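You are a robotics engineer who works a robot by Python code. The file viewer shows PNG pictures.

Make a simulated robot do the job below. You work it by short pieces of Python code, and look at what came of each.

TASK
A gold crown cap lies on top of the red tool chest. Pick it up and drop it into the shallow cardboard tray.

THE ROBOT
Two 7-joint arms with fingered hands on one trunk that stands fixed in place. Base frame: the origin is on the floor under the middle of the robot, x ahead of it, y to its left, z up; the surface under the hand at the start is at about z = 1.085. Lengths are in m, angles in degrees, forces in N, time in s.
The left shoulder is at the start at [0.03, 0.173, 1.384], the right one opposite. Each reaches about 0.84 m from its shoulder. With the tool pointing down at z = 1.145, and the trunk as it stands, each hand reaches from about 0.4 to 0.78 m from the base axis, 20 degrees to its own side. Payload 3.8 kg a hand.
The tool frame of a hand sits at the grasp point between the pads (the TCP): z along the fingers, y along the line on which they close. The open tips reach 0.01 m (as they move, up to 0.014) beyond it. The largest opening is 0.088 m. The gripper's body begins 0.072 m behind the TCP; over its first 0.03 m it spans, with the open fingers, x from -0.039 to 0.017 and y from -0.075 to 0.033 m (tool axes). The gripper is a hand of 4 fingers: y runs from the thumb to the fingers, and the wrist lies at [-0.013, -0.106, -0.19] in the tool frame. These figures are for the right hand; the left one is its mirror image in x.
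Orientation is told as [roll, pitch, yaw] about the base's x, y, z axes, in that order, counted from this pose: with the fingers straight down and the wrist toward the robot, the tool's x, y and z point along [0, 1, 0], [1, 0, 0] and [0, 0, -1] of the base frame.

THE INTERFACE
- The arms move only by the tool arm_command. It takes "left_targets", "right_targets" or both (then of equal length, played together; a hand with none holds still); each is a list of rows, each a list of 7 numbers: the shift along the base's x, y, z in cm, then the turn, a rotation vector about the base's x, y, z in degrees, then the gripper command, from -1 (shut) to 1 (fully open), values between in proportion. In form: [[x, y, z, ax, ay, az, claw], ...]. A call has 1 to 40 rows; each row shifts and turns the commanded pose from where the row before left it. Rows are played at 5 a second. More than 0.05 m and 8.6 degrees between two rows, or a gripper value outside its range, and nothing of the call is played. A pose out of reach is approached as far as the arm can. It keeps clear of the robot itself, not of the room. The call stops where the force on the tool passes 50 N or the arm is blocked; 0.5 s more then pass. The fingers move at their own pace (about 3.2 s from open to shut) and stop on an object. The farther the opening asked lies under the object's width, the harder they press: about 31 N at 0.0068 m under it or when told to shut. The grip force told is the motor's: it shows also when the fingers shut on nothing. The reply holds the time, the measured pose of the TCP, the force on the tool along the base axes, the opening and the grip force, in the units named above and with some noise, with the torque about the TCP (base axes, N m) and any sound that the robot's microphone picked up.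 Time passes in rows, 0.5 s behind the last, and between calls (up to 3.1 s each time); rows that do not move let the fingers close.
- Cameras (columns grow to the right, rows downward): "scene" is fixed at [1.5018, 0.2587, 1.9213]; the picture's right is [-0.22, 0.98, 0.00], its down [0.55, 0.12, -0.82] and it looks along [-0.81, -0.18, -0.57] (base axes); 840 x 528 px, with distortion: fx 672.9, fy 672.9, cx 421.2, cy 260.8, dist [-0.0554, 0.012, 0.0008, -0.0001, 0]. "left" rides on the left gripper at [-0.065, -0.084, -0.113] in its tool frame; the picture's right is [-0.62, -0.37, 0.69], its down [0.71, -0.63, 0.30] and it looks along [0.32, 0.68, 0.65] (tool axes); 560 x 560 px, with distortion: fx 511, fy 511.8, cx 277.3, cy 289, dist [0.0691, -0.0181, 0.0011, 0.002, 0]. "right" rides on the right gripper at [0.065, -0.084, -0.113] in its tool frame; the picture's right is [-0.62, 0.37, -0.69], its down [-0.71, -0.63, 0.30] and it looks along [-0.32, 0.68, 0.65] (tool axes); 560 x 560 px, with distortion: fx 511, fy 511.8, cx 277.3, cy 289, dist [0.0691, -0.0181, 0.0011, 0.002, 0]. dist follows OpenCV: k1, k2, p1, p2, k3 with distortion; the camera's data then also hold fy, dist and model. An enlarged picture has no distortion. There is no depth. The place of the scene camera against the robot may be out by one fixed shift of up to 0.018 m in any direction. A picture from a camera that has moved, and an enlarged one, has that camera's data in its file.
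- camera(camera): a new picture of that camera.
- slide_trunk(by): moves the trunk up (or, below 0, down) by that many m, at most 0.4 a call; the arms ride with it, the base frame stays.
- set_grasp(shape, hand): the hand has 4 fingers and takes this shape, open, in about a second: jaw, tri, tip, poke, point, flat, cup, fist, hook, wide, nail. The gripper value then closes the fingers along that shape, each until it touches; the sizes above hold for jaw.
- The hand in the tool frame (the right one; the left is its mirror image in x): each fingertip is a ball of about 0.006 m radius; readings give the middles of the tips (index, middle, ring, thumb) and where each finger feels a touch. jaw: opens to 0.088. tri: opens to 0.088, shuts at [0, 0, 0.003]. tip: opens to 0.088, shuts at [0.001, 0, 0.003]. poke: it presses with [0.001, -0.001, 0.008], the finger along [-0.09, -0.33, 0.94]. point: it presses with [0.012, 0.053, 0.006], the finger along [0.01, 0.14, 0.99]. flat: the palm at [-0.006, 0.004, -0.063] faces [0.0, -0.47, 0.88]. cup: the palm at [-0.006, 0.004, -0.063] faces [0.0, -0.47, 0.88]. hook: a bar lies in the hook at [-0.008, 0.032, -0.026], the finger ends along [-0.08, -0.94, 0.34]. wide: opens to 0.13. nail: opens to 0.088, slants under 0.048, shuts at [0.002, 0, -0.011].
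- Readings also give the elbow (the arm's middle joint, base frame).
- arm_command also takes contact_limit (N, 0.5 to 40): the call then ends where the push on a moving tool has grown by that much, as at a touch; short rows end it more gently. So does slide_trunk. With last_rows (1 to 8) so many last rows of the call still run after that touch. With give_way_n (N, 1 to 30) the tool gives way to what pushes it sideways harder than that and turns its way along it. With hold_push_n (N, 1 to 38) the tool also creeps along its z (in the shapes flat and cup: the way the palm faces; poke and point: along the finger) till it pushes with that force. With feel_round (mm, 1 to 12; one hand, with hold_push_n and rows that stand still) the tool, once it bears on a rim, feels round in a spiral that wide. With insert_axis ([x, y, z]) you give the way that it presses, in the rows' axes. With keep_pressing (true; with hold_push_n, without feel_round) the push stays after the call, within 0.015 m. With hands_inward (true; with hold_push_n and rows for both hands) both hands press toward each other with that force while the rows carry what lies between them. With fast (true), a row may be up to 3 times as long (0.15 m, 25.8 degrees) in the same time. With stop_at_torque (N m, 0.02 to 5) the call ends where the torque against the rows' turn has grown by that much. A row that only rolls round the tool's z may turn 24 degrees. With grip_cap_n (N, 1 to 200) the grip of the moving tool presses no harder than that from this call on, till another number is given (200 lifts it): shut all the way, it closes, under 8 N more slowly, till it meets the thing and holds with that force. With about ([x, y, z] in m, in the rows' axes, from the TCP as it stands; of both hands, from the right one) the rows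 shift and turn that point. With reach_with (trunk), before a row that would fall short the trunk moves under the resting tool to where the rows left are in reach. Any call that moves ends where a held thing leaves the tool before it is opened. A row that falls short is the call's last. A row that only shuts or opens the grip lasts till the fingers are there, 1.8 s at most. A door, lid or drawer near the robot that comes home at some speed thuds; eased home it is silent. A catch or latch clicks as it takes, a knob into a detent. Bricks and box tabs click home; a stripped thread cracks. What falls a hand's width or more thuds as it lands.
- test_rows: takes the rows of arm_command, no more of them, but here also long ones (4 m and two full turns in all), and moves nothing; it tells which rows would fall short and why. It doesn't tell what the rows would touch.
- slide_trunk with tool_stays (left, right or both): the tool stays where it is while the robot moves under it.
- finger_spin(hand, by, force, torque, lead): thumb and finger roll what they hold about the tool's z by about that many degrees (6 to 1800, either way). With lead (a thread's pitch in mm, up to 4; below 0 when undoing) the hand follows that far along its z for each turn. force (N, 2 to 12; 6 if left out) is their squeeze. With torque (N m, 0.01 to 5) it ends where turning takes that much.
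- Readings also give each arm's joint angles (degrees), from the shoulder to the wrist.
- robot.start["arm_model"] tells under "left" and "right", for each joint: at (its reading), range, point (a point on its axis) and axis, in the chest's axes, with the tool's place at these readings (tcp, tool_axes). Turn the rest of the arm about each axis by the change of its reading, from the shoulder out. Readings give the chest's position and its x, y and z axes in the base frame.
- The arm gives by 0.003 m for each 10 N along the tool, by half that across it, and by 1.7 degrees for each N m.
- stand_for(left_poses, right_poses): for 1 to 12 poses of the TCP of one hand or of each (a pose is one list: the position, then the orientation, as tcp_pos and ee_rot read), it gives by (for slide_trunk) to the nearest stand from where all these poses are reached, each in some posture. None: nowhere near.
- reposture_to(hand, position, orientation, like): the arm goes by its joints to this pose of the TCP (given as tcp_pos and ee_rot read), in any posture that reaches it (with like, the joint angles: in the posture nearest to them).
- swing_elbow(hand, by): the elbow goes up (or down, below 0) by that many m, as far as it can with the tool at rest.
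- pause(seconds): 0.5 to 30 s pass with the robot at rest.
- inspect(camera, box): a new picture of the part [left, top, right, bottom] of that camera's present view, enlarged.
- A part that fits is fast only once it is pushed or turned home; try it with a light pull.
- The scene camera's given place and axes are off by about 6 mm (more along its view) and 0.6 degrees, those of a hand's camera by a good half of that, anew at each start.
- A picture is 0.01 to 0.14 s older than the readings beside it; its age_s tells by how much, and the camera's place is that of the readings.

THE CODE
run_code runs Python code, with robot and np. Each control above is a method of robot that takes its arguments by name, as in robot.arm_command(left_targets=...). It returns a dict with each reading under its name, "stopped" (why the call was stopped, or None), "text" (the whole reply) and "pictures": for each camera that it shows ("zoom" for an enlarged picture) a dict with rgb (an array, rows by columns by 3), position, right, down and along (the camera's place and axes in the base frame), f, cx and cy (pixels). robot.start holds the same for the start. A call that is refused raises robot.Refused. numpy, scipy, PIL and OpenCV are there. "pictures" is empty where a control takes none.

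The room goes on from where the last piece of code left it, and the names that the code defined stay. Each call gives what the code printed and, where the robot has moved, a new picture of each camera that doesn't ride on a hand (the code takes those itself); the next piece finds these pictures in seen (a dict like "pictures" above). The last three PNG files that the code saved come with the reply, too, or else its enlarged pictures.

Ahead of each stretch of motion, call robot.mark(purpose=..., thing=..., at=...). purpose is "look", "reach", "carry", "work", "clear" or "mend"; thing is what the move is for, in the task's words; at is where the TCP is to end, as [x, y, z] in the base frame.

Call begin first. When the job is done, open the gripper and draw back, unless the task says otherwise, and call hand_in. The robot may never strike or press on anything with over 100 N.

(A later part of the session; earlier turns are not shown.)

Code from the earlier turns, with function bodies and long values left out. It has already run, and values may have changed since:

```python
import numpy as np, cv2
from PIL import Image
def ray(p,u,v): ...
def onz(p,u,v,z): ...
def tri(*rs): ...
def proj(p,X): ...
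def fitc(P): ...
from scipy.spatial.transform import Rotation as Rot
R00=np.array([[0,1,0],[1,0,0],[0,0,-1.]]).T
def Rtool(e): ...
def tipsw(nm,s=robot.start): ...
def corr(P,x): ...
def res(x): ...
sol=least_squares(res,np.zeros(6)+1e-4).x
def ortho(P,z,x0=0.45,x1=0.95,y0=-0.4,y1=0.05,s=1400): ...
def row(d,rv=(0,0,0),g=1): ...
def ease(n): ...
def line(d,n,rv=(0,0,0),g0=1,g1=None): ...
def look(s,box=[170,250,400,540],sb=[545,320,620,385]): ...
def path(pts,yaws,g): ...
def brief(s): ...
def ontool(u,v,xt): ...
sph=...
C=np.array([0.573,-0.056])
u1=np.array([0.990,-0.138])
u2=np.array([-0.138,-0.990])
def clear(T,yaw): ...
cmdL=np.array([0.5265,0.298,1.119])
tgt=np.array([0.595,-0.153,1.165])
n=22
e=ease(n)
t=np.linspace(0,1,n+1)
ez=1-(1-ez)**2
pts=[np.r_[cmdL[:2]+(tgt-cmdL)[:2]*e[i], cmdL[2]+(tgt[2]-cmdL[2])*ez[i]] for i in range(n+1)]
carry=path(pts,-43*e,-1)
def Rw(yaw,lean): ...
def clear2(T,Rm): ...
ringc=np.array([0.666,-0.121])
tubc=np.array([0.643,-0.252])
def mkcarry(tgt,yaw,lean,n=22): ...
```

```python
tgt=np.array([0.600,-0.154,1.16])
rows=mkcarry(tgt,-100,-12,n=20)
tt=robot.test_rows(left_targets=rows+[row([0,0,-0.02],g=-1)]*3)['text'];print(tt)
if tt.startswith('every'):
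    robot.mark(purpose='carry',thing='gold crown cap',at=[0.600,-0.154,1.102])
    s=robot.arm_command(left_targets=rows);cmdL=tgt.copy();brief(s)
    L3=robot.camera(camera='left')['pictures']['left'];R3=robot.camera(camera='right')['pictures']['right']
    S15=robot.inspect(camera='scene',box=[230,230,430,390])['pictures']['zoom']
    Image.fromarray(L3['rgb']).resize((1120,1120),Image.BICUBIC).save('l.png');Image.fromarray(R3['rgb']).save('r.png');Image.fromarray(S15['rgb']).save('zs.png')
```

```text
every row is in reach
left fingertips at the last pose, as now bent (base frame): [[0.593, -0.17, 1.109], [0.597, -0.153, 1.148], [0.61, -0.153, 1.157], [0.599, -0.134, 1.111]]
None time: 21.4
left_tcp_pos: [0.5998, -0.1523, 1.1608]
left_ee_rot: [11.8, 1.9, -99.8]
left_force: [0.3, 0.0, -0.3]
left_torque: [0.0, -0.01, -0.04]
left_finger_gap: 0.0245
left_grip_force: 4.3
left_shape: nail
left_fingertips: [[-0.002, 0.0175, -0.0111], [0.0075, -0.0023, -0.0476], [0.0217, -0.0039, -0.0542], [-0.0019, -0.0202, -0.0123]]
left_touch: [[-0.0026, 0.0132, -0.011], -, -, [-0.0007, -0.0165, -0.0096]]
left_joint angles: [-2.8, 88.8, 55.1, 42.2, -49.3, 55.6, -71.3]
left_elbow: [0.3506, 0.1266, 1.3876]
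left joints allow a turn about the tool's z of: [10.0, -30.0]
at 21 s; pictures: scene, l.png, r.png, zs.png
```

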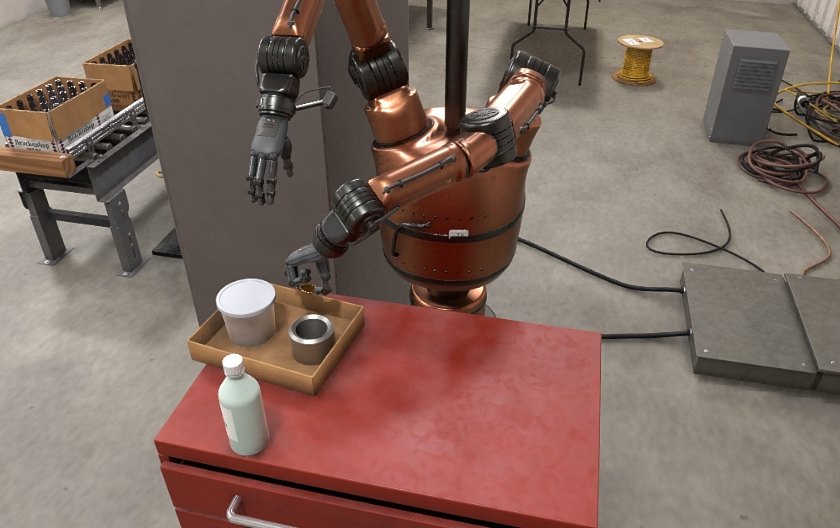

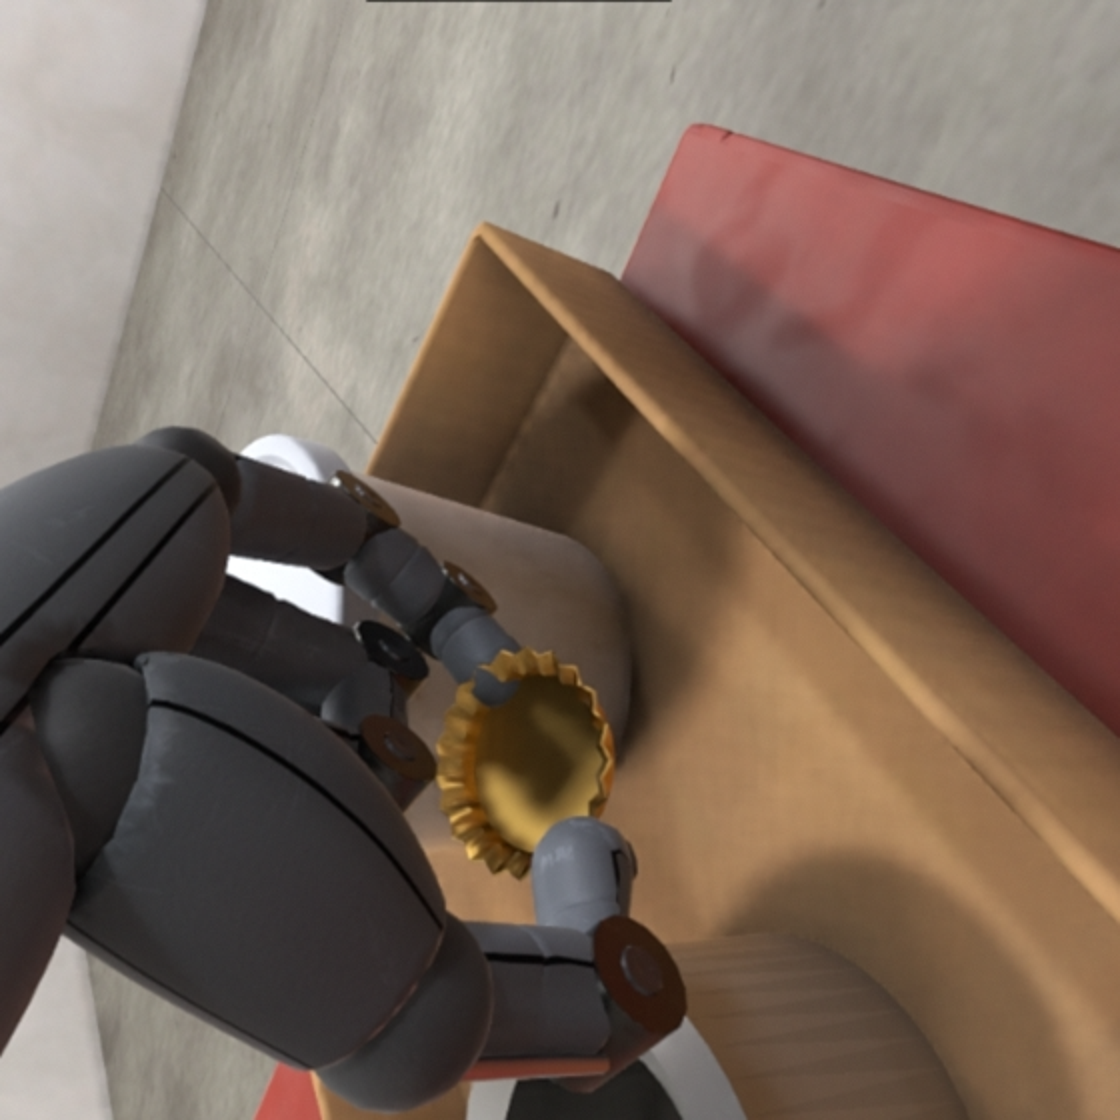

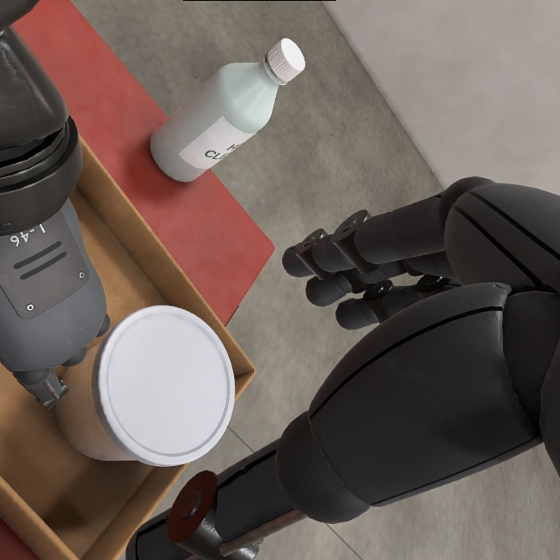

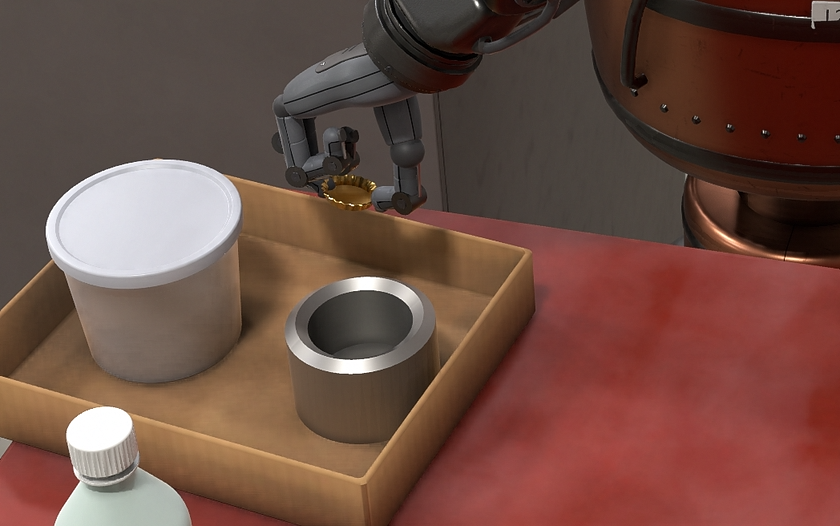

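```python
L3c=dict(L3);L3c['position']=L3['position']+0.004*L3['right']+0.0002*L3['down']
print('wall',[onz(L3c,u/2,v/2,1.131) for u,v in[(484,230),(760,530),(1115,903)]])
print('wall foot',[onz(L3c,u/2,v/2,1.085) for u,v in[(622,278),(1118,735)]])
print('model x at y',[(y,0.573+(y+0.056)*0.139) for y in(-0.3,-0.2,-0.15,-0.1)])
print('ring r',[np.linalg.norm(onz(L3c,u/2,v/2,z)[:2]-ringc) for u,v,z in[(690,1020,1.137),(745,1115,1.137),(790,936,1.088),(900,1005,1.088),(965,1110,1.088)]])
print('tub foot r',[np.linalg.norm(onz(L3c,u/2,v/2,z)[:2]-tubc) for u,v,z in[(600,565,1.088),(632,660,1.088),(622,750,1.088)]])
print('cap',tri(ray(L3c,520/2,763/2),ray(corr(S15,sol),349,190)))
print(clear2(np.array([0.600,-0.153,1.102]),Rw(-100,-12).as_matrix()))
```

```text
wall [array([ 0.5441, -0.2939,  1.131 ]), array([ 0.5624, -0.1691,  1.131 ]), array([ 0.5726, -0.0971,  1.131 ])]
wall foot [array([ 0.5424, -0.2966,  1.085 ]), array([ 0.5676, -0.1249,  1.085 ])]
model x at y [(-0.3, 0.5390839999999999), (-0.2, 0.5529839999999999), (-0.15, 0.5599339999999999), (-0.1, 0.5668839999999999)]
ring r [np.float64(0.03838237744786393), np.float64(0.03592138008024975), np.float64(0.041792906515265425), np.float64(0.03772603611637276), np.float64(0.034946215067137)]
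tub foot r [np.float64(0.03505300156951395), np.float64(0.035693217679853784), np.float64(0.03854151496006801)]
cap (array([ 0.5973, -0.1518,  1.1731]), [np.float64(0.0007152918315524821), np.float64(0.000715291831552343)])
[0.0119 0.0266 0.0108 0.0161]
at 21 s; pictures: none, as the robot has not moved
```

```python
tgt=np.array([0.6015,-0.154,1.098])
rows=line(tgt-cmdL,8,g0=-1)
tt=robot.test_rows(left_targets=rows)['text'];print(tt)
if tt.startswith('every'):
    robot.mark(purpose='carry',thing='gold crown cap',at=tgt.tolist())
    s=robot.arm_command(left_targets=rows,contact_limit=3);cmdL=tgt.copy();brief(s)
    L4=robot.camera(camera='left')['pictures']['left']
    S16=robot.inspect(camera='scene',box=[230,260,400,390])['pictures']['zoom']
    Image.fromarray(L4['rgb']).save('l.png');Image.fromarray(S16['rgb']).save('zs.png')
```

```text
every row is in reach
left fingertips at the last pose, as now bent (base frame): [[0.595, -0.17, 1.107], [0.599, -0.153, 1.146], [0.611, -0.153, 1.155], [0.601, -0.134, 1.109]]
None time: 24.3
left_tcp_pos: [0.6018, -0.1543, 1.0986]
left_ee_rot: [11.8, 1.9, -99.8]
left_force: [-0.5, -0.2, 0.1]
left_torque: [0.02, -0.01, 0.0]
left_finger_gap: 0.0245
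left_grip_force: 5.6
left_shape: nail
left_fingertips: [[-0.002, 0.0175, -0.0111], [0.0075, -0.0023, -0.0476], [0.0217, -0.0039, -0.0542], [-0.0019, -0.0202, -0.0123]]
left_touch: [[-0.0017, 0.0136, -0.0112], -, -, [-0.002, -0.015, -0.0098]]
left_joint angles: [-3.6, 96.2, 54.4, 34.7, -48.6, 53.6, -77.6]
left_elbow: [0.3463, 0.109, 1.348]
left joints allow a turn about the tool's z of: [0.0, -30.0]
at 24 s; pictures: scene, l.png, zs.png
```

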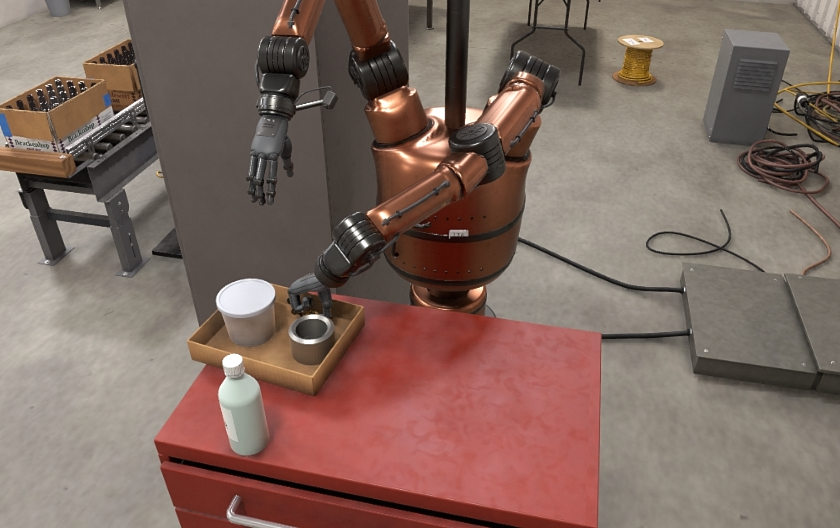

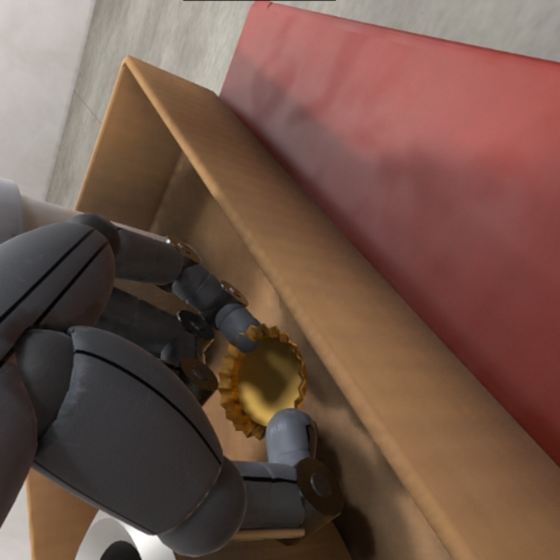

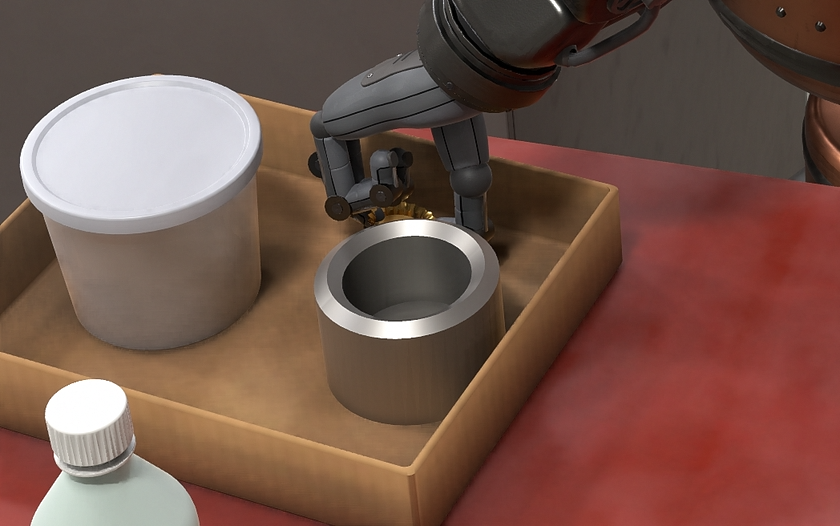

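```python
robot.mark(purpose='clear',thing='gold crown cap',at=cmdL.tolist())
s=robot.arm_command(left_targets=[row([0,0,0],g=-0.02)]);brief(s)
L4=robot.camera(camera='left')['pictures']['left'];Image.fromarray(L4['rgb']).save('l.png')
```

```text
None time: 25.5
left_tcp_pos: [0.6021, -0.1544, 1.0981]
left_ee_rot: [11.8, 1.9, -99.8]
left_force: [-0.3, 0.4, 0.0]
left_mean force: [0.28, 0.05, 0.01]
left_torque: [-0.01, -0.02, 0.01]
left_finger_gap: 0.0431
left_grip_force: 0.0
left_shape: nail
left_fingertips: [[-0.0007, 0.0273, -0.0114], [0.0072, -0.0036, -0.0406], [0.0197, -0.0059, -0.0468], [-0.0009, -0.0275, -0.0111]]
left_joint angles: [-3.8, 96.4, 54.5, 34.2, -48.5, 53.8, -77.8]
left_elbow: [0.3414, 0.1088, 1.3511]
left joints allow a turn about the tool's z of: [0.0, -30.0]
at 26 s; pictures: scene, l.png
```

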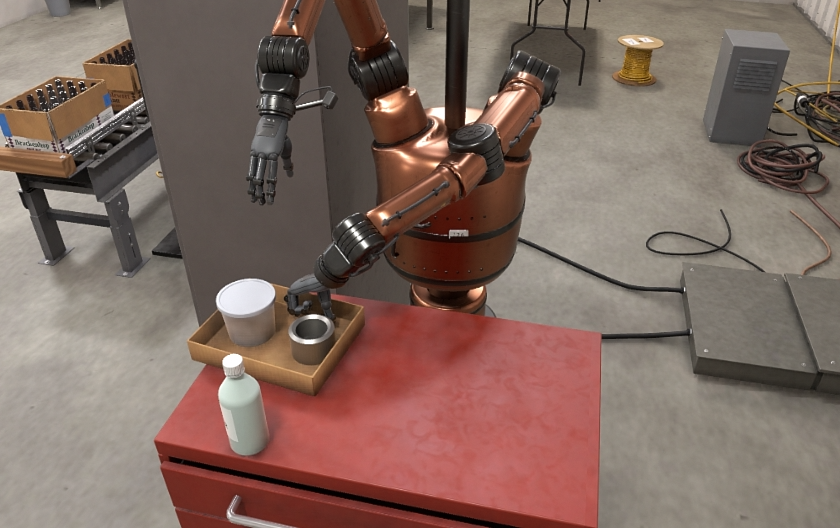

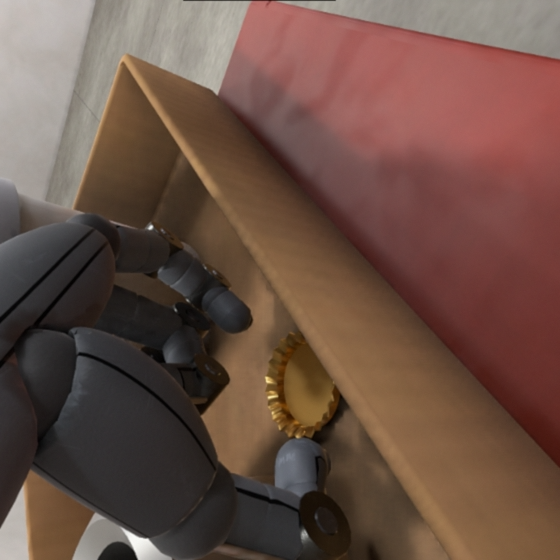

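```python
tgt=np.array([0.56,0.04,1.25]);n=17;k=6
ez=ease(12);ez=np.r_[ez,np.ones(n-12)];e=np.r_[np.zeros(k),ease(n-k)]
pts=[np.r_[cmdL[:2]+(tgt-cmdL)[:2]*e[i], cmdL[2]+(tgt[2]-cmdL[2])*ez[i]] for i in range(n+1)]
rv=(Rw(-80,0)*Rw(-100,-12).inv()).as_rotvec(degrees=True)
rows=[row(pts[i+1]-pts[i],rv*(e[i+1]-e[i]),-0.02+1.02*np.clip((i-6)/9,0,1)) for i in range(n)]
tt=robot.test_rows(left_targets=rows)['text'];print(tt)
if tt.startswith('every'):
    robot.mark(purpose='clear',thing='gold crown cap',at=tgt.tolist())
    s=robot.arm_command(left_targets=rows);cmdL=tgt.copy();brief(s)
    L5=robot.camera(camera='left')['pictures']['left'];R5=robot.camera(camera='right')['pictures']['right']
    S17=robot.inspect(camera='scene',box=[170,255,390,415])['pictures']['zoom']
    Image.fromarray(L5['rgb']).save('l.png');Image.fromarray(R5['rgb']).save('r.png');Image.fromarray(S17['rgb']).save('zs.png')
```

```text
every row is in reach
left fingertips at the last pose, as now bent (base frame): [[0.565, 0.013, 1.261], [0.566, 0.044, 1.29], [0.58, 0.05, 1.297], [0.554, 0.068, 1.261]]
None time: 29.4
left_tcp_pos: [0.5598, 0.0404, 1.2499]
left_ee_rot: [-0.1, -0.1, -80.2]
left_force: [-0.7, 0.0, -0.4]
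left_torque: [0.0, 0.01, -0.04]
left_finger_gap: 0.0841
left_grip_force: 0.1
left_shape: nail
left_fingertips: [[0.0002, 0.0482, 0.0022], [0.0077, -0.0032, -0.0387], [0.0197, -0.0059, -0.0468], [0.0004, -0.0496, 0.0003]]
left_joint angles: [26.1, 62.4, 57.8, 78.1, -41.8, 54.2, -50.3]
left_elbow: [0.3079, 0.3144, 1.4695]
left joints allow a turn about the tool's z of: [60.0, -200.0]
at 29 s; pictures: scene, l.png, r.png, zs.png
```

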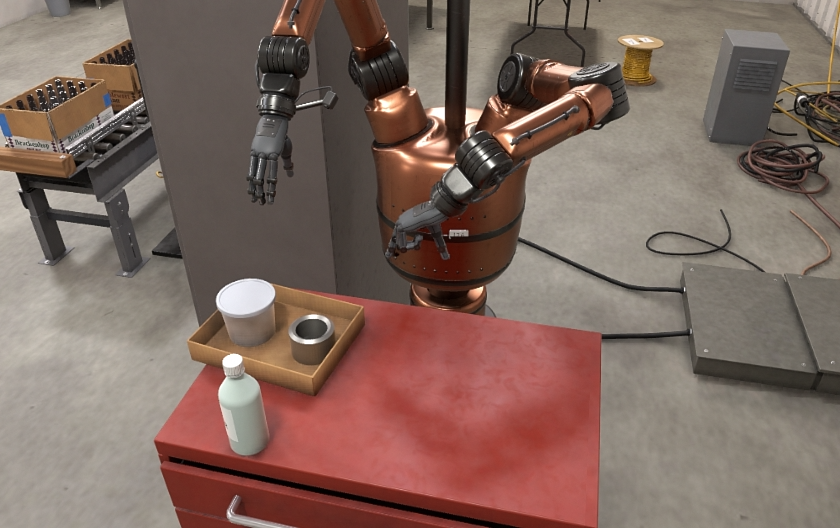

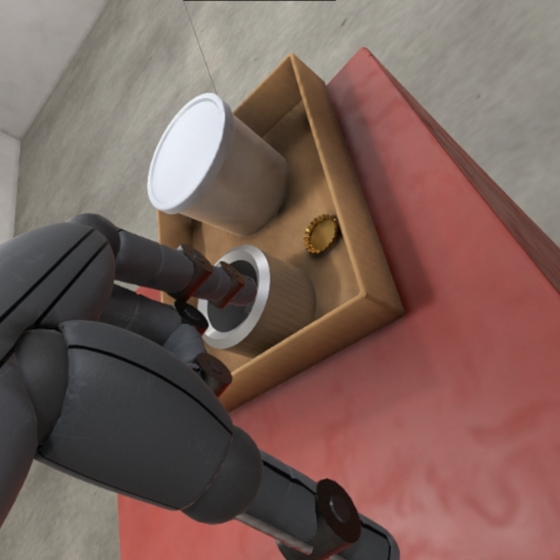

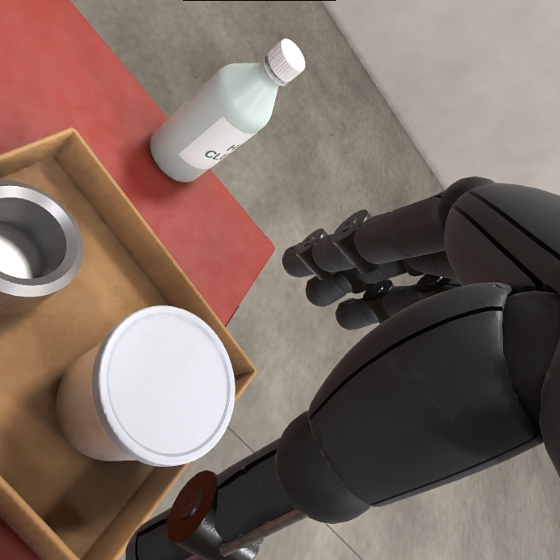

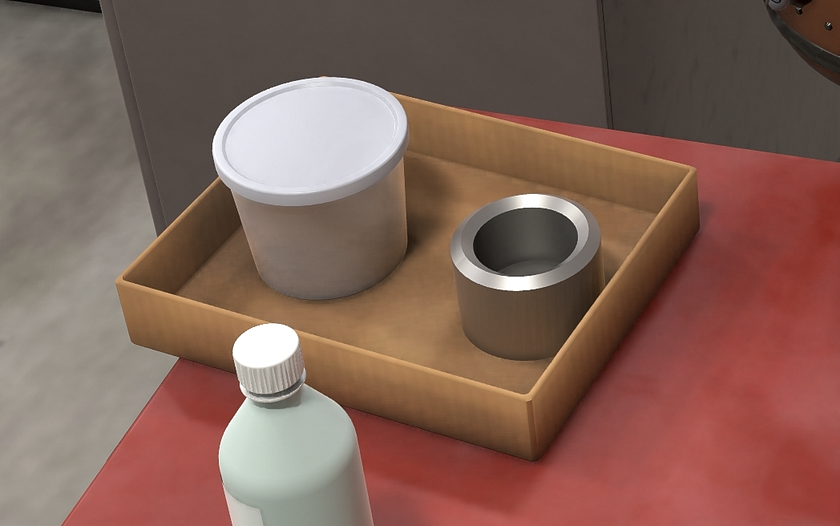

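Request:
hand_in()

```text
Handed in.
```

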